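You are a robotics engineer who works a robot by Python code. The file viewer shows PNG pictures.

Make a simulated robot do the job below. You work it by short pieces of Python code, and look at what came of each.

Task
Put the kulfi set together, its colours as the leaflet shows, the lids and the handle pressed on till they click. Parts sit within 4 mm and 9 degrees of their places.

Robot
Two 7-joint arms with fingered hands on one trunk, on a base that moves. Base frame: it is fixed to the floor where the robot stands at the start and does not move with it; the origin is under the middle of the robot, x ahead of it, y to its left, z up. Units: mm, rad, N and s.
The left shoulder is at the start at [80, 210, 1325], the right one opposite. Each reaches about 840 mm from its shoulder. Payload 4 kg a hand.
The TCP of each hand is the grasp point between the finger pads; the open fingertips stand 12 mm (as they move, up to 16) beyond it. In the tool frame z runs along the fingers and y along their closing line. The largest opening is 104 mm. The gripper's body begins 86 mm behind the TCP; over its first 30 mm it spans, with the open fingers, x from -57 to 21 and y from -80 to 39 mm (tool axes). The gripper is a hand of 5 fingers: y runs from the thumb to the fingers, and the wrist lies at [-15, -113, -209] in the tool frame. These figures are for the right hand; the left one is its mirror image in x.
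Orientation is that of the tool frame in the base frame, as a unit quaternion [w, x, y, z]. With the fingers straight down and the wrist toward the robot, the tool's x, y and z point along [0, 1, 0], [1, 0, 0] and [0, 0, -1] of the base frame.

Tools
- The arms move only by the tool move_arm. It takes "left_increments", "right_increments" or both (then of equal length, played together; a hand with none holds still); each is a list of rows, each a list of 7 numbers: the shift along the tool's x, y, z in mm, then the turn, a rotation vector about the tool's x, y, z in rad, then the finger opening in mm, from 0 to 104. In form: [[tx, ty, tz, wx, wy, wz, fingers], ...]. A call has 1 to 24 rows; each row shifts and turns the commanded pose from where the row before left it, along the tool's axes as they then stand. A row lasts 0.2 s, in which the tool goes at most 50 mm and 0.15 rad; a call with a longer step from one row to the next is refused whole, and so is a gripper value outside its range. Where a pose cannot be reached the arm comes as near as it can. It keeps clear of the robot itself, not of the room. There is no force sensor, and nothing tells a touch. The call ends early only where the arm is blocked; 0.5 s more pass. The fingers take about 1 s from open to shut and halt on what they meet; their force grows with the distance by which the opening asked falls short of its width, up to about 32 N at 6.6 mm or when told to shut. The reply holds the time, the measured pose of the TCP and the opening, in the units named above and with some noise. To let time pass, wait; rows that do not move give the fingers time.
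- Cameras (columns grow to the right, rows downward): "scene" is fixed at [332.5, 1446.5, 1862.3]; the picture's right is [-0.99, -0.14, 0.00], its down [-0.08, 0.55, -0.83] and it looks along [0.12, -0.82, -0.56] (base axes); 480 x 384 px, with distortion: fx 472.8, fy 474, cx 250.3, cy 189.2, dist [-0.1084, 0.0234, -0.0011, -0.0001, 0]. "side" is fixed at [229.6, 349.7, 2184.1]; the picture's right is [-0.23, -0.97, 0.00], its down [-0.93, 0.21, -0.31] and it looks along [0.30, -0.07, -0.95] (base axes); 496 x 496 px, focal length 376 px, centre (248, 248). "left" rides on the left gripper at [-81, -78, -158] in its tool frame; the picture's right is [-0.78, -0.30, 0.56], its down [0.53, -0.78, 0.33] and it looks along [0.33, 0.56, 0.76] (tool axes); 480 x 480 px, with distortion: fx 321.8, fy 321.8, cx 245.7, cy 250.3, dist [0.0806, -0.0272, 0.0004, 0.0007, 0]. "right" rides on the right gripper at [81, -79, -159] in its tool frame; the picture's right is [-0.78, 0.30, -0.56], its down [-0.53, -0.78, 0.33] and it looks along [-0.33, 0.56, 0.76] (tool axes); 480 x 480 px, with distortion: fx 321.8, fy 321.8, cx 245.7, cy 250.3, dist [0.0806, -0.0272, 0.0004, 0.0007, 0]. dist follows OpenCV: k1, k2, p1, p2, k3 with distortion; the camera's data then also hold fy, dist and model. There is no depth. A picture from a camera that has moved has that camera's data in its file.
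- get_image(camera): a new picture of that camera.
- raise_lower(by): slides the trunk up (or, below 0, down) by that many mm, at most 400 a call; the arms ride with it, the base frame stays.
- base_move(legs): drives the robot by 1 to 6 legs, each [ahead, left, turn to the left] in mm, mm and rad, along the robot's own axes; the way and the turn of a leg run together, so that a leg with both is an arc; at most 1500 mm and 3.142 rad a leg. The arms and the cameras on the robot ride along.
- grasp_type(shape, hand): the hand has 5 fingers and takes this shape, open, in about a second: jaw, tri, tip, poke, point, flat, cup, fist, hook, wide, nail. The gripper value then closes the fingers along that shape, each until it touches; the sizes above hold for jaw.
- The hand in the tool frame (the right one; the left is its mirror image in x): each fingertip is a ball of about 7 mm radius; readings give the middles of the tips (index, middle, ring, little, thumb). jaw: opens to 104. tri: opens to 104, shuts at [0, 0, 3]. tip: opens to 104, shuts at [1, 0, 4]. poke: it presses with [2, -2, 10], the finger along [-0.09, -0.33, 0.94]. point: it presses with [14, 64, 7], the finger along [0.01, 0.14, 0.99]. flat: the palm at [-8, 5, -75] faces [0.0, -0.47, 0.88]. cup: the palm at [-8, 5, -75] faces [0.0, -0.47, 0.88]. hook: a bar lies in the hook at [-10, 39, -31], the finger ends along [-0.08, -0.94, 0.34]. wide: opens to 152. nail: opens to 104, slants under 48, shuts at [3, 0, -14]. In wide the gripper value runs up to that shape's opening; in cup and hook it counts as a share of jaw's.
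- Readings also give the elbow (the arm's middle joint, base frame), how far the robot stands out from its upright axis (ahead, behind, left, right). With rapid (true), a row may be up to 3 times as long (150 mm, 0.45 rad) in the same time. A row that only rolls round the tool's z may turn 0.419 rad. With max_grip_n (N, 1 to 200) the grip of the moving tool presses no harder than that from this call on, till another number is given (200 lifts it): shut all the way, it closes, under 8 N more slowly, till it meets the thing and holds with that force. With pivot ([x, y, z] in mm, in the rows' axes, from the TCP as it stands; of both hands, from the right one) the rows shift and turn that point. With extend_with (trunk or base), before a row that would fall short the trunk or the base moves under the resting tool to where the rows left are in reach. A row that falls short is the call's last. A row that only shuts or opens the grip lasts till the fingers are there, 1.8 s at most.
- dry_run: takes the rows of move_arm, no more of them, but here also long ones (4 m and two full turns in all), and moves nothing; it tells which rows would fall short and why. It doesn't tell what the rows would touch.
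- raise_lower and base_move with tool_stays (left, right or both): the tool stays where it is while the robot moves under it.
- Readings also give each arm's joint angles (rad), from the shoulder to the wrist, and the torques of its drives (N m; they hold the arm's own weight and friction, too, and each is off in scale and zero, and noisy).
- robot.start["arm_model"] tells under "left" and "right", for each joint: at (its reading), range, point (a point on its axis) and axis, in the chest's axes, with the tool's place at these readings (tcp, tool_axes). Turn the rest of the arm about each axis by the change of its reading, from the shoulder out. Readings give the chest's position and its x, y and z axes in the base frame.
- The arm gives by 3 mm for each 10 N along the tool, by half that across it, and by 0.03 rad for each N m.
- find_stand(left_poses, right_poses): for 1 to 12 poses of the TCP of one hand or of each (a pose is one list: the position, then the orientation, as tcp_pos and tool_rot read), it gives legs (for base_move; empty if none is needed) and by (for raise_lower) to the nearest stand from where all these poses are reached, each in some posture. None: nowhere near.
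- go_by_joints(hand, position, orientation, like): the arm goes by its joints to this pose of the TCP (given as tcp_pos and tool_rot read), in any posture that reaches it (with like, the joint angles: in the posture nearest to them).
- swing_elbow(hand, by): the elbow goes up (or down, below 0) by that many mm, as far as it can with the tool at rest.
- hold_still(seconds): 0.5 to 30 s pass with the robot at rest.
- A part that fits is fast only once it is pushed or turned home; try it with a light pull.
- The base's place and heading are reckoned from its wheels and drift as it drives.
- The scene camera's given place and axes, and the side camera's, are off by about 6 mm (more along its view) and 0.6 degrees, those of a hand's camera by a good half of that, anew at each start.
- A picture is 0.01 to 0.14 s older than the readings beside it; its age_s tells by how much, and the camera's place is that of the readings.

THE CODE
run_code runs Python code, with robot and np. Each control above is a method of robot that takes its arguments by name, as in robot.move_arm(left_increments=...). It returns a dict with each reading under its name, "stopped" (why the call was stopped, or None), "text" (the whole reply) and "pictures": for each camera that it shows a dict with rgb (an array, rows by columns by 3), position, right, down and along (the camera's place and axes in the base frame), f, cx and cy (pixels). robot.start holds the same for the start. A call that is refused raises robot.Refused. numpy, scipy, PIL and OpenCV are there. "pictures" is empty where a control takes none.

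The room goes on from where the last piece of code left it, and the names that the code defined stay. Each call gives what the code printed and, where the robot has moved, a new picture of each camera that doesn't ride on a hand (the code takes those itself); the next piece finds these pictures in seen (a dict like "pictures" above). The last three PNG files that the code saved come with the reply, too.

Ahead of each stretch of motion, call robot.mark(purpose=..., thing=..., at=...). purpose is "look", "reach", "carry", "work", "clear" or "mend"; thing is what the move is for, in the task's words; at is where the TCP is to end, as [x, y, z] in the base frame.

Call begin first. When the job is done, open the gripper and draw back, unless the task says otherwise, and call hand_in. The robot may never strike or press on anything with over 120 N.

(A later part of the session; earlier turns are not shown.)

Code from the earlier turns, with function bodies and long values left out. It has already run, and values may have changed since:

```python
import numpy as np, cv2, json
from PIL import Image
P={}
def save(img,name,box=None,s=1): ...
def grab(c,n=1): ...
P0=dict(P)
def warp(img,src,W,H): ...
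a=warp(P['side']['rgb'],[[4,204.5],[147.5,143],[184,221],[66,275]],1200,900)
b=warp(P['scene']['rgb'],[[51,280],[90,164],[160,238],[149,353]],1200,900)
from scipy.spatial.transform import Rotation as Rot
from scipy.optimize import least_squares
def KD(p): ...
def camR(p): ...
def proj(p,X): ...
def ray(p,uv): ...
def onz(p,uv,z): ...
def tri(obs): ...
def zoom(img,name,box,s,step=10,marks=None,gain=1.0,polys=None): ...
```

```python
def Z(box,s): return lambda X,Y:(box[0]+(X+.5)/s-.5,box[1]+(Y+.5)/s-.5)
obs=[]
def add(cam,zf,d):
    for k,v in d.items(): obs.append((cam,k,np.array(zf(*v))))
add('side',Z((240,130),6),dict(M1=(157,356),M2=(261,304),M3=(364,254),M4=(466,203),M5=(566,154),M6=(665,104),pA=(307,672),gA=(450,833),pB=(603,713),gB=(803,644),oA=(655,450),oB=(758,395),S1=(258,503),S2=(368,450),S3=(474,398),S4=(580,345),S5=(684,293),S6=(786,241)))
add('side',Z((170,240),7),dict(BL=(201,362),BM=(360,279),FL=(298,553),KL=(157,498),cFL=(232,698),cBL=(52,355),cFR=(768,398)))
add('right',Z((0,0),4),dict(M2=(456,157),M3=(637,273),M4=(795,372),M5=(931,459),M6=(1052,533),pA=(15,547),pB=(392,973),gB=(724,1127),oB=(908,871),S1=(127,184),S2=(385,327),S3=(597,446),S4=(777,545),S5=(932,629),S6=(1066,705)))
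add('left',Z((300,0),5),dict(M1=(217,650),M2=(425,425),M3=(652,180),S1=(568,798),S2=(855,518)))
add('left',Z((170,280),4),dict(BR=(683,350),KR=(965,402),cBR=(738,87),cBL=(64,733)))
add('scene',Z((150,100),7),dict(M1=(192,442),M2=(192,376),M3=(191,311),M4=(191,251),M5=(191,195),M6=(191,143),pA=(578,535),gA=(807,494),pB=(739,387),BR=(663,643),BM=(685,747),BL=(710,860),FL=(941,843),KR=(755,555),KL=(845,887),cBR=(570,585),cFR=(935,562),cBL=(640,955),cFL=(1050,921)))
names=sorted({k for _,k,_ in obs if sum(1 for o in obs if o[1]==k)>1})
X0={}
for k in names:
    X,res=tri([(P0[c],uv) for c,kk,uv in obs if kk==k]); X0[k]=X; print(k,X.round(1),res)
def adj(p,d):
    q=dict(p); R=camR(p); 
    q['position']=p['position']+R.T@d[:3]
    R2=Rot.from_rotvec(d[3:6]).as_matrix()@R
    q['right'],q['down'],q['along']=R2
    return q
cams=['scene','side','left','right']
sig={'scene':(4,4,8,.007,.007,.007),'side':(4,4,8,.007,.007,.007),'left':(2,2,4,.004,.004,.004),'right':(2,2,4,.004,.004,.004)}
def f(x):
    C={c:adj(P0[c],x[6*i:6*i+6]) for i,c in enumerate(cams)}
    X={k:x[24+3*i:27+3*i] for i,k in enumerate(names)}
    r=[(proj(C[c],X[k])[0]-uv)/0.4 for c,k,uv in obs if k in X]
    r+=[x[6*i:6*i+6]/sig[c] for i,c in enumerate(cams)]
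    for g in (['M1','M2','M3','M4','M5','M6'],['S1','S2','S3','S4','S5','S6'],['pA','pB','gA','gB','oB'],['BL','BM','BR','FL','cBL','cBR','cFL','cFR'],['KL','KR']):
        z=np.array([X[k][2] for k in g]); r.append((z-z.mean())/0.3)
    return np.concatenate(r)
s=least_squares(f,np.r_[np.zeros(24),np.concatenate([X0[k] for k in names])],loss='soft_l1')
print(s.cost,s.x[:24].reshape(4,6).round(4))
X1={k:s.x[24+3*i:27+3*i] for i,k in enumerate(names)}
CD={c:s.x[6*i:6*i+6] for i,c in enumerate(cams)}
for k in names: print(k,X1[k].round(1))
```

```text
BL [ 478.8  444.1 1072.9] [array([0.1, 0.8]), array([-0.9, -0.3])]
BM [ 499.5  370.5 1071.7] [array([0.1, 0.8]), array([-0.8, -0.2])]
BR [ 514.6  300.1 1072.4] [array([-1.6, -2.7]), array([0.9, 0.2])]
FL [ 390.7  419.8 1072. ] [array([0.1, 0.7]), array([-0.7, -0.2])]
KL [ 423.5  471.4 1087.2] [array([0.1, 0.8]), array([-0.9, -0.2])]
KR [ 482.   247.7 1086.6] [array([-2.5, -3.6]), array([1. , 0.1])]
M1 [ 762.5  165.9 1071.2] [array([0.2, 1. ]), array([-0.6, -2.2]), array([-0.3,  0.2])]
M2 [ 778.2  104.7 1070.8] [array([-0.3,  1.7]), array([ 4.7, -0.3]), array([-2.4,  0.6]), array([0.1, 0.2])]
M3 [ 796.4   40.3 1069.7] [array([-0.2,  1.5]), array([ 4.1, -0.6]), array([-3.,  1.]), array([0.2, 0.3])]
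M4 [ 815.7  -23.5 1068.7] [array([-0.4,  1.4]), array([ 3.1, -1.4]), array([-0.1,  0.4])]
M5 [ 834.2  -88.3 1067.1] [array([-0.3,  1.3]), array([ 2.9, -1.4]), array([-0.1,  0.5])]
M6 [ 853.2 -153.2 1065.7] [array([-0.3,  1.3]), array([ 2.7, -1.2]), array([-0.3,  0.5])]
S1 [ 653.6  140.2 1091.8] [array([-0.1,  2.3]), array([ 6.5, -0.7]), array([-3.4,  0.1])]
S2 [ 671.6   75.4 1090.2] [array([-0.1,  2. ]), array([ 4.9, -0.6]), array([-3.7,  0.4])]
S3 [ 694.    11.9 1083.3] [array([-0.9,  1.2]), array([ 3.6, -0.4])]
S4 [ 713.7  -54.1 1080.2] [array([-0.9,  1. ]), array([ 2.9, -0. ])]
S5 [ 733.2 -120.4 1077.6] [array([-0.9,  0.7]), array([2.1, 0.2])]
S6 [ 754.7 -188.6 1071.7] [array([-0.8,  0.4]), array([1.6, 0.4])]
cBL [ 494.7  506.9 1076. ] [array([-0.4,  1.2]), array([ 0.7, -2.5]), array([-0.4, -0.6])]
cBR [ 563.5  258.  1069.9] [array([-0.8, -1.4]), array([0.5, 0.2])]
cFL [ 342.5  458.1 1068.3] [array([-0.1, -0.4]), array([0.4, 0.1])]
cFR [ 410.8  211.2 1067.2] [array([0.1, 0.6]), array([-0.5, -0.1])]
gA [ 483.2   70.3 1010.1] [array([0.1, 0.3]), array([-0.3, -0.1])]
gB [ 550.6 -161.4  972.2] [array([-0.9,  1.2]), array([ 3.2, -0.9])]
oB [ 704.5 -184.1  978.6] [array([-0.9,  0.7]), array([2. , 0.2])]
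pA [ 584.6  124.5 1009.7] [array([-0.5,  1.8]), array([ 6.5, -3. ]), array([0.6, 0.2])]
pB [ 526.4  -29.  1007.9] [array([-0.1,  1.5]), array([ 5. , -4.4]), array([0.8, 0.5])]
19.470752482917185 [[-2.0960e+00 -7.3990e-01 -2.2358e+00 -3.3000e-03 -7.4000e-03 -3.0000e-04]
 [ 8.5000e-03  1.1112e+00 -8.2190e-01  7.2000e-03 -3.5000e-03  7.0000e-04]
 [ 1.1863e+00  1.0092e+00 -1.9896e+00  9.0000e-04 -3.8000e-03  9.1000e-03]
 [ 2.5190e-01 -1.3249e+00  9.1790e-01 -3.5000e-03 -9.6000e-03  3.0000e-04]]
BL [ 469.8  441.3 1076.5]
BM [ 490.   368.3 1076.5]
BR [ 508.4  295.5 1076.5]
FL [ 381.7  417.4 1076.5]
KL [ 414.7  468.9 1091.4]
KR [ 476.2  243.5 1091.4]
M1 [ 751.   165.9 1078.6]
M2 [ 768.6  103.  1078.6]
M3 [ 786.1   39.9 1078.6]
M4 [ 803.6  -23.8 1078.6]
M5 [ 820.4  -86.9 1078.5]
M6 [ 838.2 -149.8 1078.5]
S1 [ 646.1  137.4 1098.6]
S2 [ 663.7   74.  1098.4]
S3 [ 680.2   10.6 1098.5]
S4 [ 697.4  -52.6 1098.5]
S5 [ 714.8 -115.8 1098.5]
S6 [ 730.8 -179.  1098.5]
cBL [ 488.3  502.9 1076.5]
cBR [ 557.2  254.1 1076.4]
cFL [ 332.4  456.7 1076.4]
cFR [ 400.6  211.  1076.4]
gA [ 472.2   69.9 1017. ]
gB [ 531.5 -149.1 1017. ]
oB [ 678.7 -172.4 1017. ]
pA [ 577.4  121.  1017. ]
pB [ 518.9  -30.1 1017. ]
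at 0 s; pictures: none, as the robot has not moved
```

```python
C0={c:adj(P0[c],CD[c]) for c in cams}
d=X1['M1']-X1['M6']; TH=np.arctan2(-d[0],d[1]); print(np.degrees(TH))
U=np.array([np.cos(TH),np.sin(TH),0]);V=np.array([-np.sin(TH),np.cos(TH),0]);EZ=np.array([0,0,1.])
def uv(X): X=np.array(X); return np.stack([X@U,X@V,X@EZ],-1)
def xy(u,v,z): return u*U+v*V+z*EZ
for k in names: print(k,uv(X1[k]).round(1))
S=C0['side']
print('edge',uv(onz(S,[(305,306),(414,243),(120,408),(0,472)],1000)).round())
print('wall corner/table',uv(onz(S,[(287,50),(0,172)],1000)).round())
print('right cam wall line',uv(onz(C0['right'],[(274,20),(250,355),(262,200)],1000)).round())
print('leg foot',uv(onz(S,[(328,297),(333,303)],0)).round(), uv(onz(C0['right'],[(70,378),(74,365)],0)).round())
print('base outline',uv(onz(S,[(291,355),(330,344),(372,372),(385,410),(280,375)],200)).round())
for a,b in [((4,204.5),(51,280)),((147.5,143),(90,164)),((184,221),(160,238)),((66,275),(149,353))]:
    X,res=tri([(S,np.array(a)),(C0['scene'],np.array(b))]); print('leaflet',uv(X).round(),res)
def circ(c,r,n=48,ax=None):
    t=np.linspace(0,2*np.pi,n); return np.array(c)+r*np.c_[np.cos(t),np.sin(t),0*t]
pl=[]
for k in ['M1','M2','M3']:
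    for r,dz in [(22,0),(17,0),(22,-12),(18.5,-12),(16,-43),(18,-75)]: pl.append(proj(C0['left'],circ(X1[k]+[0,0,dz],r)))
for k in ['S1','S2']:
    for r,dz in [(6,-1),(11,-30),(6,-95)]: pl.append(proj(C0['left'],circ(X1[k]+[0,0,dz],r)))
pl.append(proj(C0['left'],circ(X1['pA'],25)))
zoom(P['left']['rgb'],'a.png',(300,0,480,290),5,step=20,gain=1.4,polys=pl)
pl=[]
for k in ['M1','M2','M3','M4']:
    for r,dz in [(22,0),(17,0),(22,-12),(18.5,-12),(16,-43),(18,-75)]: pl.append(proj(C0['right'],circ(X1[k]+[0,0,dz],r)))
for k in ['S1','S2','S3']:
    for r,dz in [(6,-1),(11,-30),(6,-95)]: pl.append(proj(C0['right'],circ(X1[k]+[0,0,dz],r)))
for k in ['pA','pB','gB']:
    for r,dz in [(25,0),(25,-14),(3,0)]: pl.append(proj(C0['right'],circ(X1[k]+[0,0,dz],r)))
zoom(P['right']['rgb'],'b.png',(0,0,290,350),4,step=20,gain=1.4,polys=pl)
zoom(P['side']['rgb'],'c.png',(200,150,496,496),3,step=20,gain=1.4);
```

```text
15.445923387996865
BL [ 570.3  300.3 1076.5]
BM [ 570.4  224.5 1076.5]
BR [ 568.7  149.4 1076.5]
FL [ 479.1  300.6 1076.5]
KL [ 524.6  341.5 1091.4]
KR [ 523.9  107.9 1091.4]
M1 [ 768.   -40.1 1078.6]
M2 [ 768.3 -105.4 1078.6]
M3 [ 768.3 -170.9 1078.6]
M4 [ 768.3 -237.  1078.6]
M5 [ 767.6 -302.3 1078.5]
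M6 [ 768.  -367.6 1078.5]
S1 [ 659.3  -39.6 1098.6]
S2 [ 659.4 -105.4 1098.4]
S3 [ 658.5 -170.9 1098.5]
S4 [ 658.3 -236.4 1098.5]
S5 [ 658.1 -302.  1098.5]
S6 [ 656.8 -367.1 1098.5]
cBL [ 604.6  354.6 1076.5]
cBR [ 604.8   96.5 1076.4]
cFL [ 442.   351.6 1076.4]
cFR [ 442.3   96.6 1076.4]
gA [ 473.7  -58.4 1017. ]
gB [ 472.6 -285.3 1017. ]
oB [ 608.3 -347.  1017. ]
pA [ 588.7  -37.2 1017. ]
pB [ 492.2 -167.2 1017. ]
edge [[ 386.   28. 1000.]
 [ 393. -399. 1000.]
 [ 389.  654. 1000.]
 [ 396. 1010. 1000.]]
wall corner/table [[1290. -435. 1000.]
 [1303.  727. 1000.]]
right cam wall line [[1292. -430. 1000.]
 [ 394. -426. 1000.]
 [ 693. -431. 1000.]]
leg foot [[ 429. -328.    0.]
 [ 385. -335.    0.]] [[ 391. -322.    0.]
 [ 435. -321.    0.]]
base outline [[ 256.   51.  200.]
 [ 208. -152.  200.]
 [  -8. -265.  200.]
 [-185. -221.  200.]
 [ 200.  148.  200.]]
leaflet [ 990.  651. 1253.] [array([0.2, 0.4]), array([-0.6, -0.3])]
leaflet [ 979.  235. 1254.] [array([0.3, 0.7]), array([-0.7, -0.4])]
leaflet [826. 239. 999.] [array([0.1, 0.5]), array([-0.6, -0.2])]
leaflet [ 836.  649. 1014.] [array([-0.2, -0.6]), array([0.9, 0.3])]
at 0 s; pictures: a.png, b.png, c.png
```

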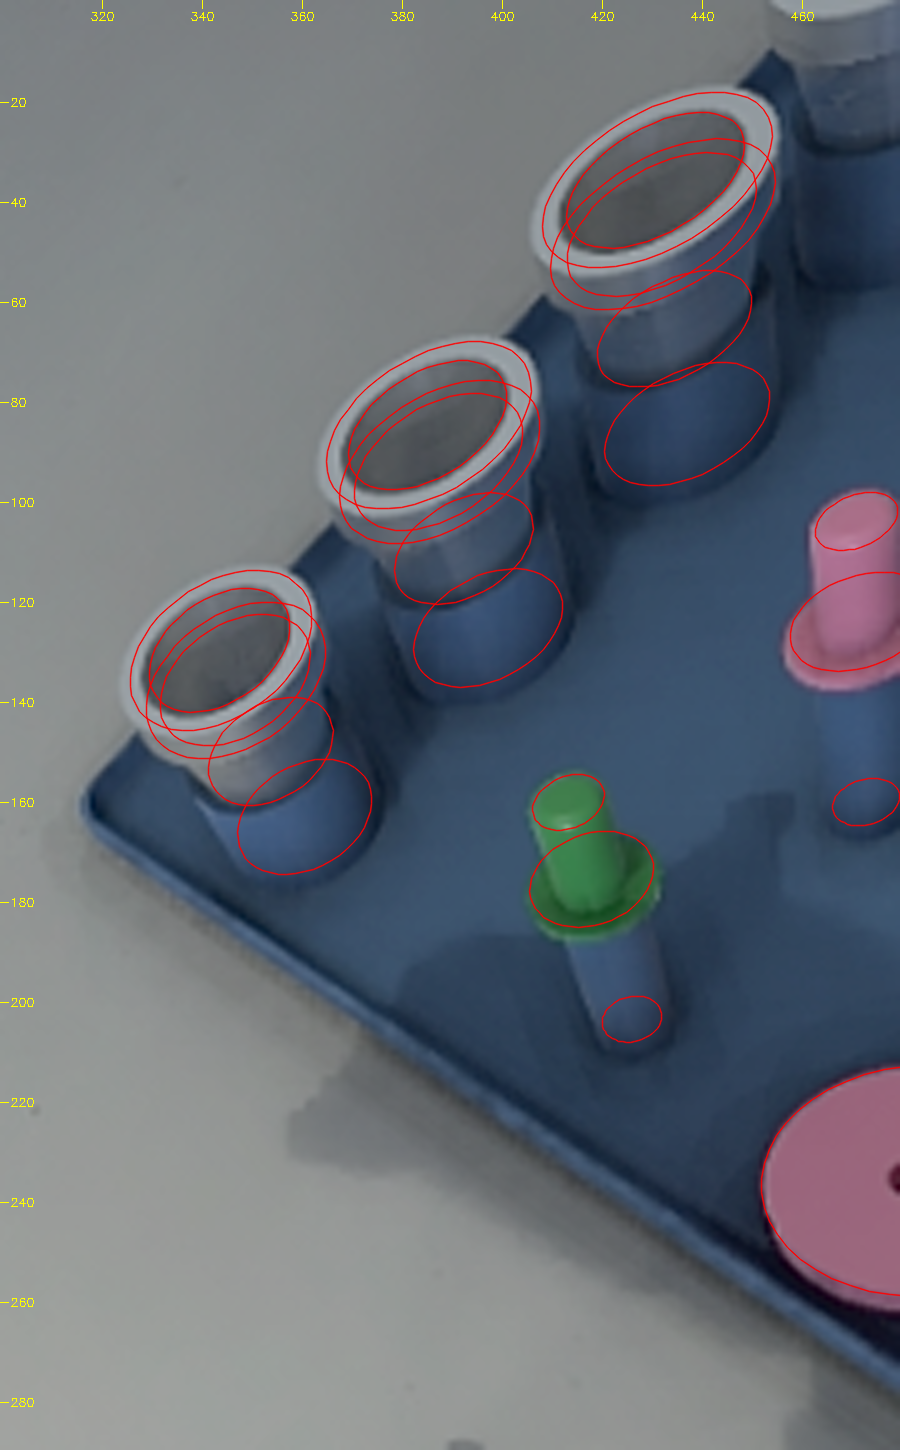

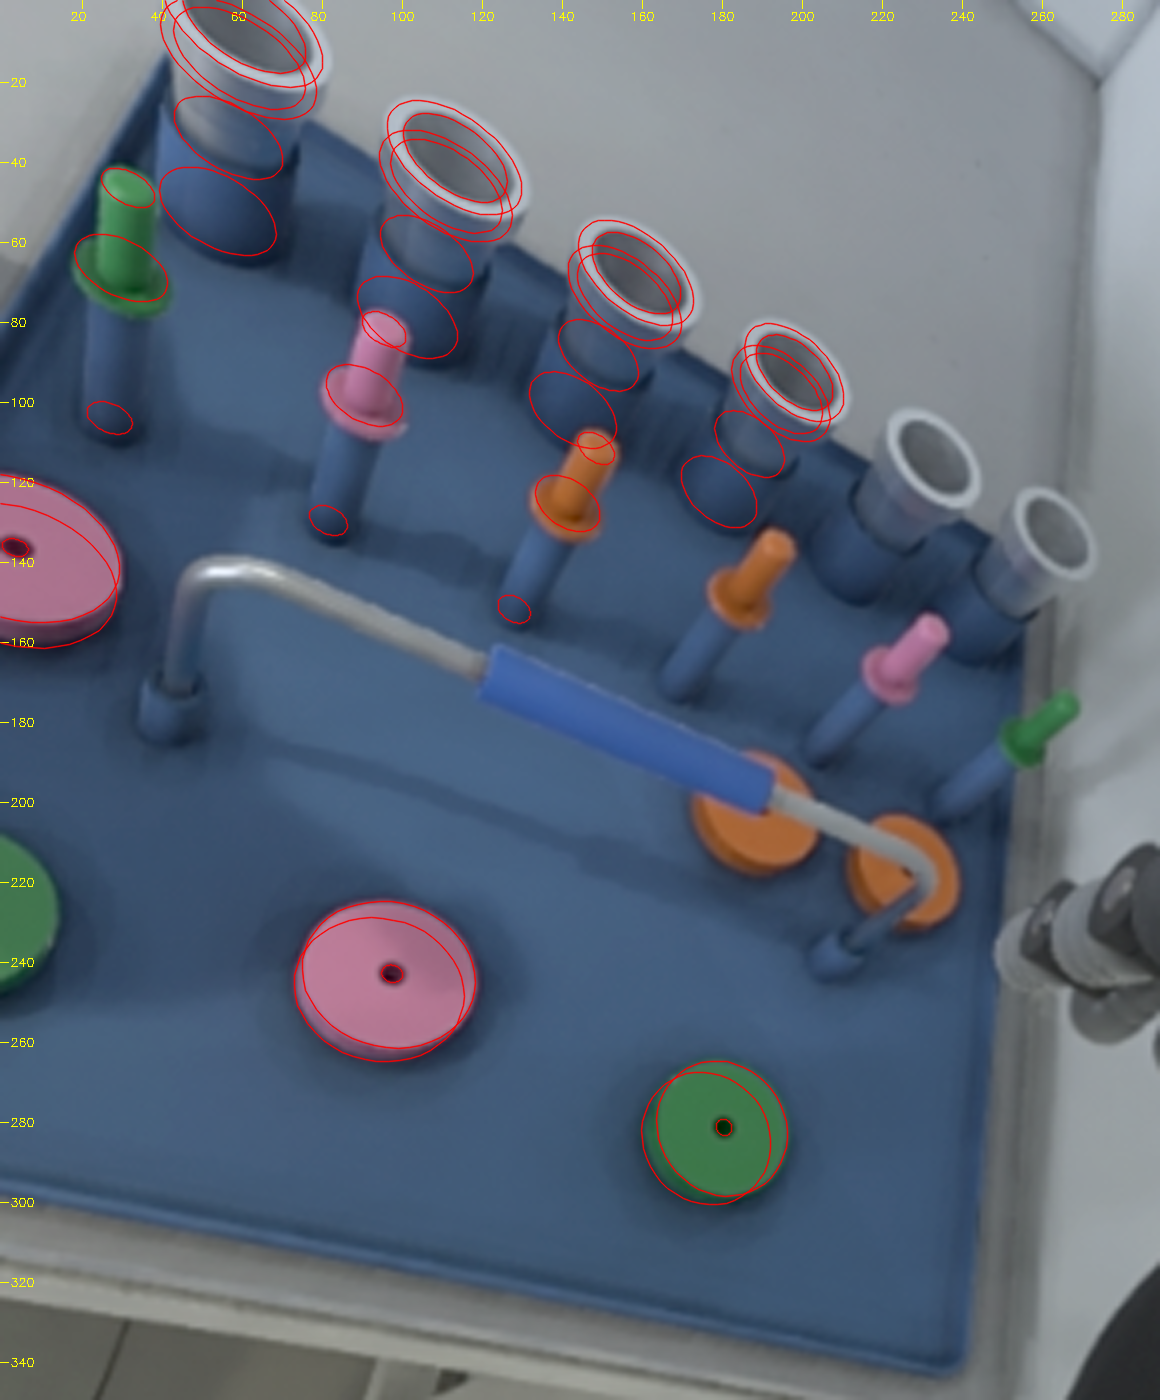

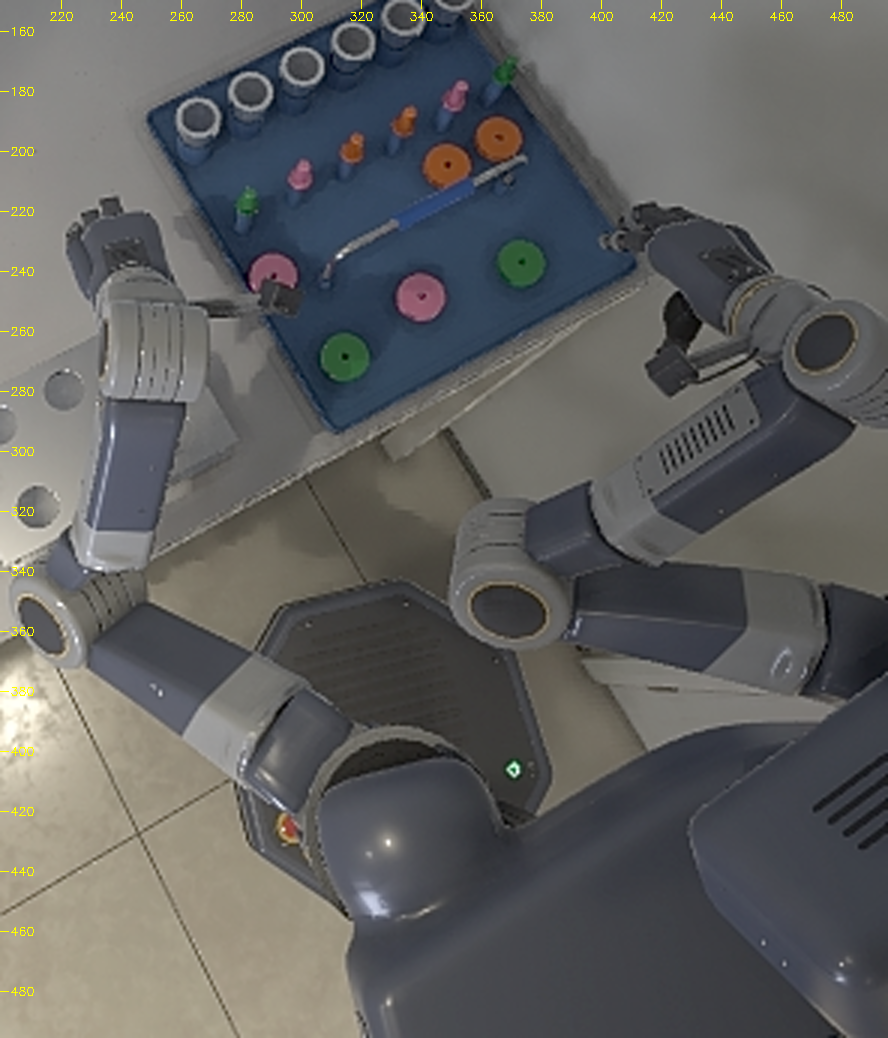

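```python
AM=robot.start['arm_model']
def fk(hand,q):
    m=AM[hand]; R=np.eye(3); t=np.zeros(3); pts=[]; axs=[]
    for i in range(7):
        a=np.array(m['axis'][i],float); a/=np.linalg.norm(a); p=np.array(m['point'][i],float)
        pts.append(R@p+t); axs.append(R@a)
        Ri=Rot.from_rotvec(a*(q[i]-m['at'][i])).as_matrix()
        t=R@(p-Ri@p)+t; R=R@Ri
    T=np.array(m['tool_axes']).T; u_,s_,v_=np.linalg.svd(T); T=u_@v_
    return R@np.array(m['tcp'])+t, R@T, np.array(pts), np.array(axs)
def Rdown(yaw):  # yaw: heading of tool y in the base frame
    y=np.array([np.cos(yaw),np.sin(yaw),0]); z=np.array([0,0,-1.]); return np.c_[np.cross(y,z),y,z]
def ik(hand,p,R,q0,w=0.02):
    rg=np.array(AM[hand]['range']); q0=np.clip(q0,rg[:,0]+1e-3,rg[:,1]-1e-3)
    def f(q):
        pp,RR,_,_=fk(hand,q); return np.r_[(pp-p),200*Rot.from_matrix(RR@R.T).as_rotvec(),w*10*(q-q0)]
    s=least_squares(f,q0,bounds=(rg[:,0],rg[:,1])); return s.x,np.linalg.norm(s.fun[:6])
def quat(R): x,y,z,w=Rot.from_matrix(R).as_quat(); return [w,x,y,z]
def qR(q): return Rot.from_quat([q[1],q[2],q[3],q[0]]).as_matrix()
X1['oA']=onz(C0['side'],[Z((240,130),6)(655,450)],1017)[0]
X1['FR']=X1['BR']+X1['FL']-X1['BL']; X1['FM']=X1['BM']+X1['FL']-X1['BL']
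print(uv(X1['oA']))
# handle
Hs=Z((240,130),6);Hr=Z((0,0),4);Hc=Z((150,100),7)
for nm,o in dict(gripL=[(C0['side'],Hs(555,569)),(C0['right'],Hr(490,672))],gripR=[(C0['side'],Hs(706,488)),(C0['right'],Hr(768,790))],footL=[(C0['side'],Hs(412,678)),(C0['right'],Hr(178,685)),(C0['scene'],Hc(626,467))]).items():
    X,res=tri([(a,np.array(b)) for a,b in o]); X1[nm]=X; print(nm,uv(X).round(1),res)
print('camera body', uv(onz(C0['side'],[(287,243),(300,247),(298,255),(285,251)],1410)).round(), uv(P0['left']['position']).round(),uv(robot.start['left_tcp_pos']))
def test(cu,cv,hd,cz,yaw):
    Rb=Rot.from_euler('z',hd).as_matrix(); c=xy(cu,cv,cz); out=[]
    for k,dz in [('M6',-8),('M6',120),('M1',0),('gB',-5),('gA',-5),('FL',10),('FL',130),('FR',10),('FR',130),('BL',10)]:
        q,e=ik('left',Rb.T@(X1[k]+[0,0,dz]-c),Rb.T@Rdown(TH+np.radians(yaw)),np.array([0.3,0.9,-0.9,1.6,0.9,-1.3,0.0]))
        pts=fk('left',q)[2]
        print(k,dz,q.round(2),round(e,1),'elbow',uv(Rb@pts[3]+c).round())
test(170,-40,0,1400,-40)
print()
test(160,-40,-0.2,1400,-40)
```

```text
[ 608.53982738 -276.5389899  1017.        ]
gripL [ 558.1 -158.9 1095.2] [array([ 0.3, -0.5]), array([-1.5,  0.3])]
gripR [ 556.7 -248.5 1100.5] [array([-0.,  0.]), array([ 0., -0.])]
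footL [ 559.   -85.7 1022.8] [array([ 0.1, -0.8]), array([-1.7,  0.6]), array([0.2, 0.1])]
camera body [[ 497.   77. 1410.]
 [ 476.   57. 1410.]
 [ 462.   70. 1410.]
 [ 483.   90. 1410.]] [ 490.   78. 1400.] [ 585.36238626  134.87244624 1242.1       ]
M6 -8 [-0.44  1.29 -0.97  0.27  0.74 -0.82  0.32] 0.0 elbow [ 526.  -33. 1306.]
M6 120 [-0.38  1.45 -0.94  0.44  0.74 -1.1   0.34] 0.0 elbow [ 546.  -26. 1354.]
M1 0 [ 0.62  0.75 -0.94  1.47  0.65 -1.26 -0.04] 0.0 elbow [ 478.  224. 1174.]
gB -5 [-0.21  0.57 -1.17  1.57 -0.01 -1.42  1.  ] 0.0 elbow [ 446.   85. 1144.]
gA -5 [ 1.12  0.83 -2.35  2.21 -0.01 -1.22  1.1 ] 0.0 elbow [ 442.  323. 1209.]
FL 10 [ 1.87  0.1  -0.51  2.05  0.79 -2.01 -1.34] 38.9 elbow [ 290.  152. 1100.]
FL 130 [ 1.87  0.85 -0.78  2.04  1.47 -2.01 -0.55] 51.5 elbow [ 280.  355. 1191.]
FR 10 [ 1.87  1.83 -2.45  2.42  0.36 -0.23  0.82] 0.0 elbow [ 279.  426. 1493.]
FR 130 [ 1.87  0.63 -0.9   2.54  1.44 -2.01 -0.16] 0.4 elbow [ 280.  306. 1150.]
BL 10 [ 1.49  0.34 -0.38  1.85  0.86 -1.98 -1.12] 0.0 elbow [ 321.  220. 1112.]

M6 -8 [-0.07  1.14 -0.95  0.68  0.57 -0.98  0.46] 0.0 elbow [ 561.  -12. 1265.]
M6 120 [-0.05  1.33 -0.91  0.78  0.65 -1.24  0.44] 0.0 elbow [ 582.  -17. 1319.]
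M1 0 [ 0.89  0.63 -0.86  1.59  0.6  -1.35 -0.14] 0.0 elbow [ 468.  193. 1151.]
gB -5 [ 0.05  0.42 -1.19  1.7  -0.12 -1.46  0.95] 0.0 elbow [ 437.   81. 1124.]
gA -5 [ 1.37  0.95 -2.53  2.29 -0.12 -1.19  1.25] 0.0 elbow [ 472.  316. 1240.]
FL 10 [ 1.87  0.04 -0.16  2.06  0.73 -2.01 -1.51] 54.2 elbow [ 319.  105. 1100.]
FL 130 [ 1.87  0.26 -0.21  2.21  0.98 -2.01 -1.11] 109.9 elbow [ 329.  169. 1106.]
FR 10 [ 1.87  2.07 -2.57  2.41 -0.25 -0.14  1.62] 25.6 elbow [ 355.  364. 1559.]
FR 130 [ 1.87  0.9  -0.83  2.53  1.54 -2.01  0.11] 47.3 elbow [ 348.  337. 1203.]
BL 10 [ 1.87  0.38 -0.47  1.81  0.93 -2.01 -1.18] 0.3 elbow [ 331.  207. 1116.]
at 0 s; pictures: none, as the robot has not moved
```

```python
import time
RG={h:np.array(AM[h]['range']) for h in AM}
def ikm(hand,p,R,q0,qp=None,it=60):
    # damped least squares with a null-space pull to the joint middles
    q=np.array(q0,float); rg=RG[hand]; mid=rg.mean(1); half=(rg[:,1]-rg[:,0])/2
    for i in range(it):
        pp,RR,pts,axs=fk(hand,q)
        e=np.r_[p-pp,200*Rot.from_matrix(R@RR.T).as_rotvec()]
        J=np.vstack([np.cross(axs,pp-pts).T,200*axs.T])
        Ji=J.T@np.linalg.inv(J@J.T+25*np.eye(6))
        g=-((q-mid)/half)**5/half*0.25 if qp is None else (qp-q)*0.2
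        dq=Ji@e+((np.eye(7)-np.linalg.pinv(J)@J)@g if i<it-6 else 0)
        n=np.abs(dq).max(); dq*=min(1,0.3/max(n,1e-9))
        q=np.clip(q+dq,rg[:,0],rg[:,1])
    pp,RR,pts,axs=fk(hand,q)
    return q,np.linalg.norm(np.r_[p-pp,200*Rot.from_matrix(R@RR.T).as_rotvec()]),pts
def test(cu,cv,hd,cz,L):
    Rb=Rot.from_euler('z',hd).as_matrix(); c=xy(cu,cv,cz); print('stand',cu,cv,hd,cz,'shoulder',uv(Rb@[76.6,208.3,0]+c).round())
    for k,dz,yaw in L:
        q,e,pts=ikm('left',Rb.T@(X1[k]+[0,0,dz]-c),Rb.T@Rdown(TH+np.radians(yaw)),np.array([0.6,1.0,-0.9,1.6,0.7,-1.3,0.0]),it=40)
        print(' ',k,dz,yaw,q.round(2),round(e,1),'elbow',uv(Rb@pts[3]+c).round(),'marg',np.minimum(q-RG['left'][:,0],RG['left'][:,1]-q).min().round(2))
L=[('M6',-8,-45),('M6',110,-45),('gB',-5,-30),('gA',-5,-30),('FL',10,-30),('FL',10,0),('FL',120,0),('FR',10,-30),('FR',10,0),('FR',120,0),('FR',120,-30)]
test(180,-50,0.0,1350,L)
test(200,-70,0.15,1350,L)
test(220,-90,0.27,1400,L)
```

```text
stand 180 -50 0.0 1350 shoulder [ 309.  130. 1350.]
  M6 -8 -45 [-0.33  1.27 -0.89  0.54  0.68 -1.    0.27] 0.0 elbow [ 552.  -16. 1250.] marg 0.5
  M6 110 -45 [-0.33  1.46 -0.85  0.56  0.73 -1.21  0.25] 0.0 elbow [ 563.  -24. 1306.] marg 0.53
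  gB -5 -30 [-0.3   0.66 -1.14  1.66  0.   -1.69  1.18] 0.0 elbow [ 469.   49. 1109.] marg 0.32
  gA -5 -30 [ 1.03  0.78 -2.25  2.36 -0.02 -1.55  1.21] 0.0 elbow [ 459.  292. 1146.] marg 0.2
  FL 10 -30 [ 1.87  0.34 -0.45  2.12  1.08 -2.01 -0.98] 69.0 elbow [ 299.  213. 1062.] marg 0.0
  FL 10 0 [ 1.44  0.14  0.12  2.33  0.72 -2.01 -0.79] 36.2 elbow [ 321.  149. 1051.] marg 0.0
  FL 120 0 [ 1.87  0.77 -0.46  2.34  1.38 -2.01 -0.03] 76.2 elbow [ 296.  325. 1122.] marg 0.0
  FR 10 -30 [ 0.96 -0.15  0.16  2.57  0.79 -2.01 -0.84] 32.8 elbow [ 263.   87. 1057.] marg 0.0
  FR 10 0 [ 1.08 -0.55 -0.19  2.57  0.29 -1.68 -0.57] 64.4 elbow [ 189.    8. 1104.] marg 0.0
  FR 120 0 [ 1.82  1.22 -0.7   2.57  1.63 -1.91  0.94] 47.9 elbow [ 303.  407. 1234.] marg 0.0
  FR 120 -30 [ 1.81  0.89 -0.64  2.57  1.71 -2.    0.21] 1.7 elbow [ 305.  354. 1150.] marg 0.0
stand 200 -70 0.15 1350 shoulder [ 301.  128. 1350.]
  M6 -8 -45 [-0.48  1.29 -0.9   0.5   0.71 -0.98  0.24] 0.0 elbow [ 545.  -19. 1255.] marg 0.46
  M6 110 -45 [-0.48  1.48 -0.86  0.53  0.76 -1.19  0.22] 0.0 elbow [ 556.  -27. 1311.] marg 0.49
  gB -5 -30 [-0.42  0.67 -1.15  1.66  0.02 -1.68  1.17] 0.0 elbow [ 466.   51. 1111.] marg 0.33
  gA -5 -30 [ 0.96  0.75 -2.25  2.36 -0.01 -1.52  1.13] 0.0 elbow [ 432.  296. 1139.] marg 0.21
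  FL 10 -30 [ 1.87  0.38 -0.64  2.1   1.12 -2.01 -0.94] 42.4 elbow [ 273.  220. 1066.] marg 0.0
  FL 10 0 [ 1.42  0.15 -0.06  2.31  0.72 -2.01 -0.75] 24.8 elbow [ 307.  152. 1051.] marg 0.0
  FL 120 0 [ 1.87  0.81 -0.59  2.31  1.37 -2.01 -0.03] 29.2 elbow [ 254.  328. 1131.] marg 0.0
  FR 10 -30 [ 1.02 -0.11 -0.06  2.55  0.76 -2.01 -0.84] 39.2 elbow [ 268.   88. 1054.] marg 0.0
  FR 10 0 [ 1.07 -0.48 -0.34  2.57  0.24 -1.74 -0.59] 53.1 elbow [ 206.    5. 1093.] marg 0.0
  FR 120 0 [ 1.73  1.29 -0.8   2.57  1.58 -1.8   0.92] 43.5 elbow [ 275.  411. 1253.] marg 0.0
  FR 120 -30 [ 1.75  0.96 -0.77  2.55  1.69 -1.88  0.18] 0.0 elbow [ 274.  365. 1168.] marg 0.02
stand 220 -90 0.27 1400 shoulder [ 297.  118. 1400.]
  M6 -8 -45 [-0.6   1.22 -0.93  0.44  0.73 -0.87  0.21] 0.0 elbow [ 536.  -24. 1287.] marg 0.41
  M6 110 -45 [-0.55  1.38 -0.9   0.58  0.76 -1.12  0.24] 0.0 elbow [ 554.  -21. 1333.] marg 0.54
  gB -5 -30 [-0.49  0.52 -1.16  1.6  -0.1  -1.53  1.13] 0.0 elbow [ 432.   69. 1137.] marg 0.48
  gA -5 -30 [ 0.92  0.81 -2.43  2.24 -0.1  -1.32  1.24] 0.0 elbow [ 425.  309. 1206.] marg 0.14
  FL 10 -30 [ 1.57  0.21 -0.38  2.01  0.87 -2.01 -1.22] 33.5 elbow [ 290.  162. 1103.] marg 0.0
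  FL 10 0 [ 1.24 -0.   -0.01  2.21  0.64 -1.89 -0.93] 0.0 elbow [ 291.  100. 1101.] marg 0.11
  FL 120 0 [ 1.84  0.55 -0.67  2.3   1.11 -2.01 -0.31] 11.0 elbow [ 248.  253. 1136.] marg 0.0
  FR 10 -30 [ 0.99 -0.31 -0.13  2.43  0.64 -1.92 -1.11] 0.0 elbow [ 235.   28. 1120.] marg 0.08
  FR 10 0 [ 0.98 -0.65 -0.24  2.56  0.31 -1.47 -0.78] 0.0 elbow [ 184.  -42. 1172.] marg 0.0
  FR 120 0 [ 1.84  0.71 -1.27  2.57  0.97 -1.9   0.43] 51.6 elbow [ 228.  298. 1169.] marg 0.0
  FR 120 -30 [ 1.79  0.58 -1.02  2.55  1.34 -1.97 -0.18] 0.0 elbow [ 246.  267. 1144.] marg 0.01
at 0 s; pictures: none, as the robot has not moved
```

```python
np.set_printoptions(suppress=True,linewidth=160)
for h in ['left','right']:
    p,R,pts,axs=fk(h,np.zeros(7)); print(h,p.round(1),R.round(3),pts.round(1),axs.round(3),sep='\n')
```

```text
left
[  43.5  194.4 -834.9]
[[ 0.     0.8   -0.6  ]
 [ 1.     0.001  0.001]
 [ 0.001 -0.6   -0.8  ]]
[[  76.5  208.2   70.6]
 [  76.6  208.3    0.6]
 [  76.9  208.5  -89.4]
 [  57.4  208.7 -299.5]
 [  77.7  208.8 -395.4]
 [  78.2  209.  -599.4]
 [  78.4  209.2 -669.4]]
[[-0.002 -0.001  1.   ]
 [-0.    -1.    -0.001]
 [-0.003 -0.001  1.   ]
 [ 0.    -1.    -0.001]
 [-0.003 -0.001  1.   ]
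 [-0.    -1.    -0.001]
 [-0.002 -0.001  1.   ]]
right
[  43.4 -195.5 -835.5]
[[ 0.     0.8   -0.6  ]
 [ 1.     0.001  0.001]
 [ 0.001 -0.6   -0.8  ]]
[[  76.5 -211.8   70. ]
 [  76.6 -211.6    0. ]
 [  76.9 -211.6  -90. ]
 [  57.4 -211.3 -300.1]
 [  77.7 -211.2 -396. ]
 [  78.2 -210.9 -600.1]
 [  78.4 -210.8 -670.1]]
[[ 0.002  0.001 -1.   ]
 [-0.    -1.    -0.001]
 [ 0.002  0.001 -1.   ]
 [-0.    -1.    -0.001]
 [ 0.003  0.001 -1.   ]
 [-0.    -1.    -0.001]
 [ 0.003  0.001 -1.   ]]
at 0 s; pictures: none, as the robot has not moved
```

```python
Z0={h:fk(h,np.zeros(7)) for h in AM}
def Ry(a): return Rot.from_euler('y',a).as_matrix()
def aik(hand,p,R,psi=np.radians(np.arange(-180,180,6.))):
    p0,R0,pts,_=Z0[hand]; S=pts[1]; Wt=R0.T@(pts[5]-p0)
    W=p+R@Wt; d=W-S; L=np.linalg.norm(d)
    a=np.array([-20,0,-300.]); b=np.array([20,0,-300.]); l=np.linalg.norm(a)
    if L>2*l-1: return None,None
    q4=2*np.arccos(L/(2*l))-2*np.arctan2(20,300)
    w0=a+Ry(-q4)@b; n=d/L; w0n=w0/np.linalg.norm(w0)
    e1=np.array([0,0,-1.])+n*n[2]; e1/=np.linalg.norm(e1); 
    f1=a-w0n*(a@w0n); f1/=np.linalg.norm(f1)
    Rr=np.c_[n,e1,np.cross(n,e1)]@np.c_[w0n,f1,np.cross(w0n,f1)].T
    R3=Rot.from_rotvec(psi[:,None]*n).as_matrix()@Rr
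    Rw=np.transpose(R3@Ry(-q4),(0,2,1))@(R@R0.T)
    def zyz(M):
        t=np.arccos(np.clip(M[:,2,2],-1,1)); return np.arctan2(M[:,1,2],M[:,0,2]),t,np.arctan2(M[:,2,1],-M[:,2,0])
    wrap=lambda x:(x+np.pi)%(2*np.pi)-np.pi
    A,B,Cc=zyz(R3); q1,q2,q3=wrap(A+np.pi),B,wrap(Cc+np.pi)
    q5,t,q7=zyz(Rw); q6=-t
    sg=1 if hand=='left' else -1
    Q=np.c_[sg*q1,q2,sg*q3,np.full(len(psi),q4),sg*q5,q6,sg*q7]
    return Q,S+R3@a
def marg(hand,Q): return np.minimum(Q-RG[hand][:,0],RG[hand][:,1]-Q).min(-1)
Q,E=aik('left',np.array(AM['left']['tcp']),np.array(AM['left']['tool_axes']).T)
i=np.argmin(np.abs(Q-AM['left']['at']).sum(1)); print(Q[i].round(2),E[i].round(),AM['left']['at'])
def best(cu,cv,hd,cz,X,yaw,hand='left'):
    Rb=Rot.from_euler('z',hd).as_matrix(); c=xy(cu,cv,cz)
    Q,E=aik(hand,Rb.T@(X-c),Rb.T@Rdown(TH+np.radians(yaw)))
    if Q is None: return -1,None,None
    m=marg(hand,Q); Ew=E@Rb.T+c
    m=np.where(Ew[:,2]<1150,-1,m)
    i=np.argmax(m); return m[i],Q[i],uv(Ew[i])
res=[]
T=[('M6',[-8,110],[-45,-55]),('gB',[-5,150],[-15,-30,-45]),('gA',[-5,170],[0,-20,-40]),('FL',[10,130],[-60,-40,-20,0,20]),('FR',[10,130],[-80,-60,-40,-20,0,20])]
for hd in [-0.3,-0.15,0,0.15,0.27,0.45]:
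  for cu in range(80,280,20):
    for cv in [-100,-70,-40,0]:
      for cz in [1350,1400,1450]:
        ms=[];ys=[]
        for k,dzs,yaws in T:
            mm=[min(best(cu,cv,hd,cz,X1[k]+[0,0,dz],y)[0] for dz in dzs) for y in yaws]
            ms.append(max(mm)); ys.append(yaws[int(np.argmax(mm))])
            if ms[-1]<0: break
        res.append((min(ms),hd,cu,cv,cz,np.round(ms,2),ys))
res.sort(key=lambda r:-r[0])
for r in res[:25]: print(r)
```

```text
[ 0.68  1.18 -0.53  1.7   0.72 -1.96  0.28] [ 282.  387. -128.] [0.69796, 1.19258, -0.55606, 1.69506, 0.74473, -1.94761, 0.30037]
(np.float64(0.20273152980298148), 0.27, 220, -70, 1400, array([0.22, 0.6 , 0.21, 0.2 , 0.23]), [-45, -45, 0, 0, -80])
(np.float64(0.19830844581063678), 0.27, 180, -100, 1350, array([0.21, 0.55, 0.2 , 0.26, 0.3 ]), [-45, -45, 0, 20, -80])
(np.float64(0.19138724695886866), 0.45, 240, -100, 1350, array([0.35, 0.55, 0.19, 0.2 , 0.39]), [-45, -45, 0, 20, -80])
(np.float64(0.18020715104923668), 0.15, 180, -70, 1350, array([0.29, 0.55, 0.21, 0.19, 0.18]), [-45, -45, 0, 0, -80])
(np.float64(0.1760765481668527), 0.27, 240, -70, 1400, array([0.4 , 0.56, 0.19, 0.18, 0.18]), [-45, -45, 0, 0, -80])
(np.float64(0.17229542760266225), 0.45, 260, -100, 1450, array([0.25, 0.66, 0.17, 0.27, 0.3 ]), [-45, -45, 0, 0, -80])
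(np.float64(0.1718609794364543), 0.45, 240, -100, 1400, array([0.23, 0.63, 0.17, 0.27, 0.38]), [-45, -45, 0, 0, -80])
(np.float64(0.16388720277445934), 0.45, 260, -100, 1350, array([0.51, 0.51, 0.16, 0.17, 0.34]), [-45, -45, 0, 20, -80])
(np.float64(0.16278686472244486), 0.27, 200, -100, 1350, array([0.42, 0.55, 0.16, 0.23, 0.26]), [-45, -45, 0, 20, -80])
(np.float64(0.16098256575469616), 0, 140, -70, 1400, array([0.21, 0.64, 0.16, 0.28, 0.17]), [-45, -45, 0, 0, -40])
(np.float64(0.16018088220553173), 0.15, 160, -100, 1350, array([0.36, 0.55, 0.16, 0.28, 0.19]), [-45, -45, 0, 20, -80])
(np.float64(0.15772322030848596), 0.27, 220, -70, 1350, array([0.34, 0.53, 0.18, 0.16, 0.26]), [-45, -45, 0, 0, -80])
(np.float64(0.1569910001514585), 0.45, 260, -70, 1350, array([0.24, 0.53, 0.17, 0.16, 0.29]), [-45, -45, 0, 0, -80])
(np.float64(0.15613806271838282), -0.3, 180, 0, 1450, array([0.57, 0.61, 0.16, 0.18, 0.16]), [-45, -45, 0, 0, -80])
(np.float64(0.15599218764673428), 0.27, 240, -70, 1450, array([0.23, 0.65, 0.22, 0.19, 0.16]), [-45, -45, 0, 0, -80])
(np.float64(0.15214629383300204), 0.15, 200, -40, 1350, array([0.16, 0.53, 0.18, 0.15, 0.2 ]), [-45, -45, -20, 0, -80])
(np.float64(0.15050771438670096), 0.15, 180, -70, 1400, array([0.15, 0.62, 0.2 , 0.26, 0.19]), [-45, -45, 0, 0, -80])
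(np.float64(0.1485704493426368), 0, 100, -100, 1350, array([0.15, 0.57, 0.19, 0.34, 0.19]), [-45, -45, 0, 20, -20])
(np.float64(0.14724502229052483), -0.15, 100, -70, 1350, array([0.38, 0.55, 0.15, 0.28, 0.15]), [-45, -45, 0, 20, -20])
(np.float64(0.14478548839915173), 0.15, 200, -70, 1350, array([0.46, 0.51, 0.17, 0.14, 0.15]), [-45, -45, 0, 0, -80])
(np.float64(0.14356646190914057), 0.45, 260, -100, 1400, array([0.42, 0.58, 0.14, 0.23, 0.32]), [-45, -45, 0, 0, -80])
(np.float64(0.14250789453393642), 0, 220, -40, 1450, array([0.48, 0.63, 0.21, 0.16, 0.14]), [-45, -45, 0, 0, -80])
(np.float64(0.1424326277283554), 0.27, 200, -100, 1400, array([0.31, 0.62, 0.14, 0.27, 0.24]), [-45, -45, 0, 0, -80])
(np.float64(0.1423025374780087), 0.27, 220, -100, 1450, array([0.34, 0.66, 0.14, 0.29, 0.16]), [-45, -45, 0, 0, -80])
(np.float64(0.1397467621330124), 0.15, 160, -100, 1400, array([0.25, 0.64, 0.14, 0.29, 0.18]), [-45, -45, 0, 0, -40])
at 0 s; pictures: none, as the robot has not moved
```

```python
def handpts(hand,p,R):
    s=1 if hand=='right' else -1
    L=np.array([[24*s,74,11],[-58*s,74,11],[0,-68,11],[81*s,-79,-159],[100*s,-95,-180],[-58*s,40,-90],[24*s,40,-90],[-15*s,-113,-209]])
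    return p+L@R.T
c0=np.array(robot.start['chest position'])
qa=np.array(AM['right']['at'])
def sim(qa,qb,hand='right',c=c0,n=11):
    pa=fk(hand,qa)[0];pb=fk(hand,qb)[0]
    for t in np.linspace(0,1,n):
        p,R,pts,_=fk(hand,qa+(qb-qa)*t); H=uv(handpts(hand,p,R)+c)
        d=pb-pa; s=np.clip((p-pa)@d/(d@d),0,1)
        print(round(t,1),'tcp',uv(p+c).round(),'elbow',uv(pts[3]+c).round(),'wrist',uv(pts[5]+c).round(),'umax',H[:,0].max().round(),'vmin',H[:,1].min().round(),'zmin',H[:,2].min().round(),'dev',np.linalg.norm(p-pa-s*d).round())
for qb in ([-0.5,-0.05,0.3,0.55,-0.3,-0.9,-0.5],[-1.0,0.0,0.6,0.5,-0.9,-0.7,-0.5]):
    sim(qa,np.array(qb)); print(fk('right',np.array(qb))[0].round(),fk('right',np.array(qb))[1].round(2))
def onv(p,px,v):
    d=ray(p,px); t=(v-p['position']@V)/(d@V); return uv(p['position']+d*t[:,None])
print(onv(C0['side'],[(393,371),(400,380),(416,400),(470,383)],-430).round())
print(onv(C0['scene'],[(380,150),(366,270),(388,200)],-430).round())
print(uv(onz(C0['side'],[(348,293),(363,316),(385,355),(393,371)],0)).round())
r=robot.dry_run(right_increments=[[0,-150,100,0,0,0,104],[-40,-30,600,0,0,0,104]]); print(r['text'])
zoom(P['scene']['rgb'],'c.png',(280,0,480,384),3,step=20,gain=1.5);
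```

```text
0.0 tcp [ 359. -227. 1278.] elbow [ 224.  -11. 1264.] wrist [ 245. -211. 1487.] umax 437.0 vmin -302.0 zmin 1267.0 dev 0.0
0.1 tcp [ 405. -240. 1263.] elbow [ 226.  -31. 1221.] wrist [ 299. -184. 1469.] umax 482.0 vmin -312.0 zmin 1247.0 dev 50.0
0.2 tcp [ 450. -244. 1230.] elbow [ 222.  -54. 1180.] wrist [ 352. -159. 1430.] umax 525.0 vmin -309.0 zmin 1207.0 dev 104.0
0.3 tcp [ 488. -245. 1175.] elbow [ 212.  -79. 1143.] wrist [ 399. -142. 1370.] umax 564.0 vmin -300.0 zmin 1143.0 dev 161.0
0.4 tcp [ 510. -247. 1096.] elbow [ 195. -105. 1110.] wrist [ 432. -134. 1291.] umax 593.0 vmin -291.0 zmin 1055.0 dev 214.0
0.5 tcp [ 508. -252.  999.] elbow [ 171. -131. 1081.] wrist [ 448. -137. 1199.] umax 595.0 vmin -288.0 zmin 948.0 dev 253.0
0.6 tcp [ 475. -262.  891.] elbow [ 142. -156. 1058.] wrist [ 440. -150. 1099.] umax 563.0 vmin -292.0 zmin 832.0 dev 270.0
0.7 tcp [ 408. -275.  784.] elbow [ 108. -179. 1040.] wrist [ 406. -170.  998.] umax 502.0 vmin -302.0 zmin 719.0 dev 255.0
0.8 tcp [ 308. -289.  689.] elbow [  70. -199. 1029.] wrist [ 344. -195.  905.] umax 411.0 vmin -316.0 zmin 621.0 dev 205.0
0.9 tcp [ 179. -298.  617.] elbow [  29. -214. 1024.] wrist [ 257. -220.  828.] umax 288.0 vmin -326.0 zmin 547.0 dev 119.0
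1.0 tcp [  28. -300.  576.] elbow [ -13. -226. 1025.] wrist [ 149. -240.  773.] umax 149.0 vmin -328.0 zmin 502.0 dev 0.0
[ 104. -283. -748.] [[-0.79  0.24 -0.56]
 [ 0.61  0.4  -0.69]
 [ 0.05 -0.88 -0.46]]
0.0 tcp [ 359. -227. 1278.] elbow [ 224.  -11. 1264.] wrist [ 245. -211. 1487.] umax 437.0 vmin -302.0 zmin 1267.0 dev 0.0
0.1 tcp [ 400. -234. 1257.] elbow [ 217.  -20. 1222.] wrist [ 301. -175. 1466.] umax 476.0 vmin -307.0 zmin 1239.0 dev 45.0
0.2 tcp [ 441. -233. 1224.] elbow [ 205.  -32. 1184.] wrist [ 352. -138. 1424.] umax 514.0 vmin -297.0 zmin 1198.0 dev 93.0
0.3 tcp [ 477. -226. 1174.] elbow [ 189.  -49. 1147.] wrist [ 393. -105. 1361.] umax 553.0 vmin -279.0 zmin 1139.0 dev 143.0
0.4 tcp [ 502. -217. 1105.] elbow [ 170.  -68. 1115.] wrist [ 420.  -79. 1281.] umax 587.0 vmin -257.0 zmin 1061.0 dev 188.0
0.5 tcp [ 510. -212. 1019.] elbow [ 147.  -90. 1086.] wrist [ 429.  -65. 1189.] umax 601.0 vmin -238.0 zmin 967.0 dev 222.0
0.6 tcp [ 495. -215.  921.] elbow [ 122. -115. 1063.] wrist [ 417.  -65. 1090.] umax 589.0 vmin -242.0 zmin 860.0 dev 237.0
0.7 tcp [ 452. -230.  819.] elbow [  94. -141. 1045.] wrist [383. -80. 991.] umax 546.0 vmin -261.0 zmin 751.0 dev 226.0
0.8 tcp [ 381. -258.  721.] elbow [  64. -169. 1032.] wrist [ 328. -109.  901.] umax 470.0 vmin -292.0 zmin 648.0 dev 184.0
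0.9 tcp [ 282. -299.  639.] elbow [  33. -198. 1025.] wrist [ 253. -152.  825.] umax 364.0 vmin -334.0 zmin 564.0 dev 108.0
1.0 tcp [ 160. -351.  582.] elbow [   2. -226. 1024.] wrist [ 162. -205.  771.] umax 232.0 vmin -387.0 zmin 507.0 dev 0.0
[ 245. -297. -742.] [[-0.98  0.1   0.19]
 [-0.13  0.43 -0.89]
 [-0.17 -0.9  -0.4 ]]
[[ -95. -430.  -18.]
 [-148. -430.    3.]
 [-260. -430.   52.]
 [-136. -430.  694.]]
[[-107. -430.  853.]
 [-150. -430.  124.]
 [-193. -430.  575.]]
[[ 393. -444.    0.]
 [ 239. -447.    0.]
 [  -1. -434.    0.]
 [ -92. -424.    0.]]
right hand would fall short: row 1, 2 (row 1: the arm would meet the robot's body; short by 45.0 mm and 0.0 rad; another posture of the arm reaches the last pose; with extend_with the robot looks for a place from which the rows are in reach)
right fingertips at the last pose, as now bent (base frame): [[287.0, -156.0, 574.0], [288.0, -173.0, 573.0], [288.0, -190.0, 577.0], [286.0, -205.0, 596.0], [170.0, -162.0, 575.0]]
at 0 s; pictures: scene, side, c.png
```

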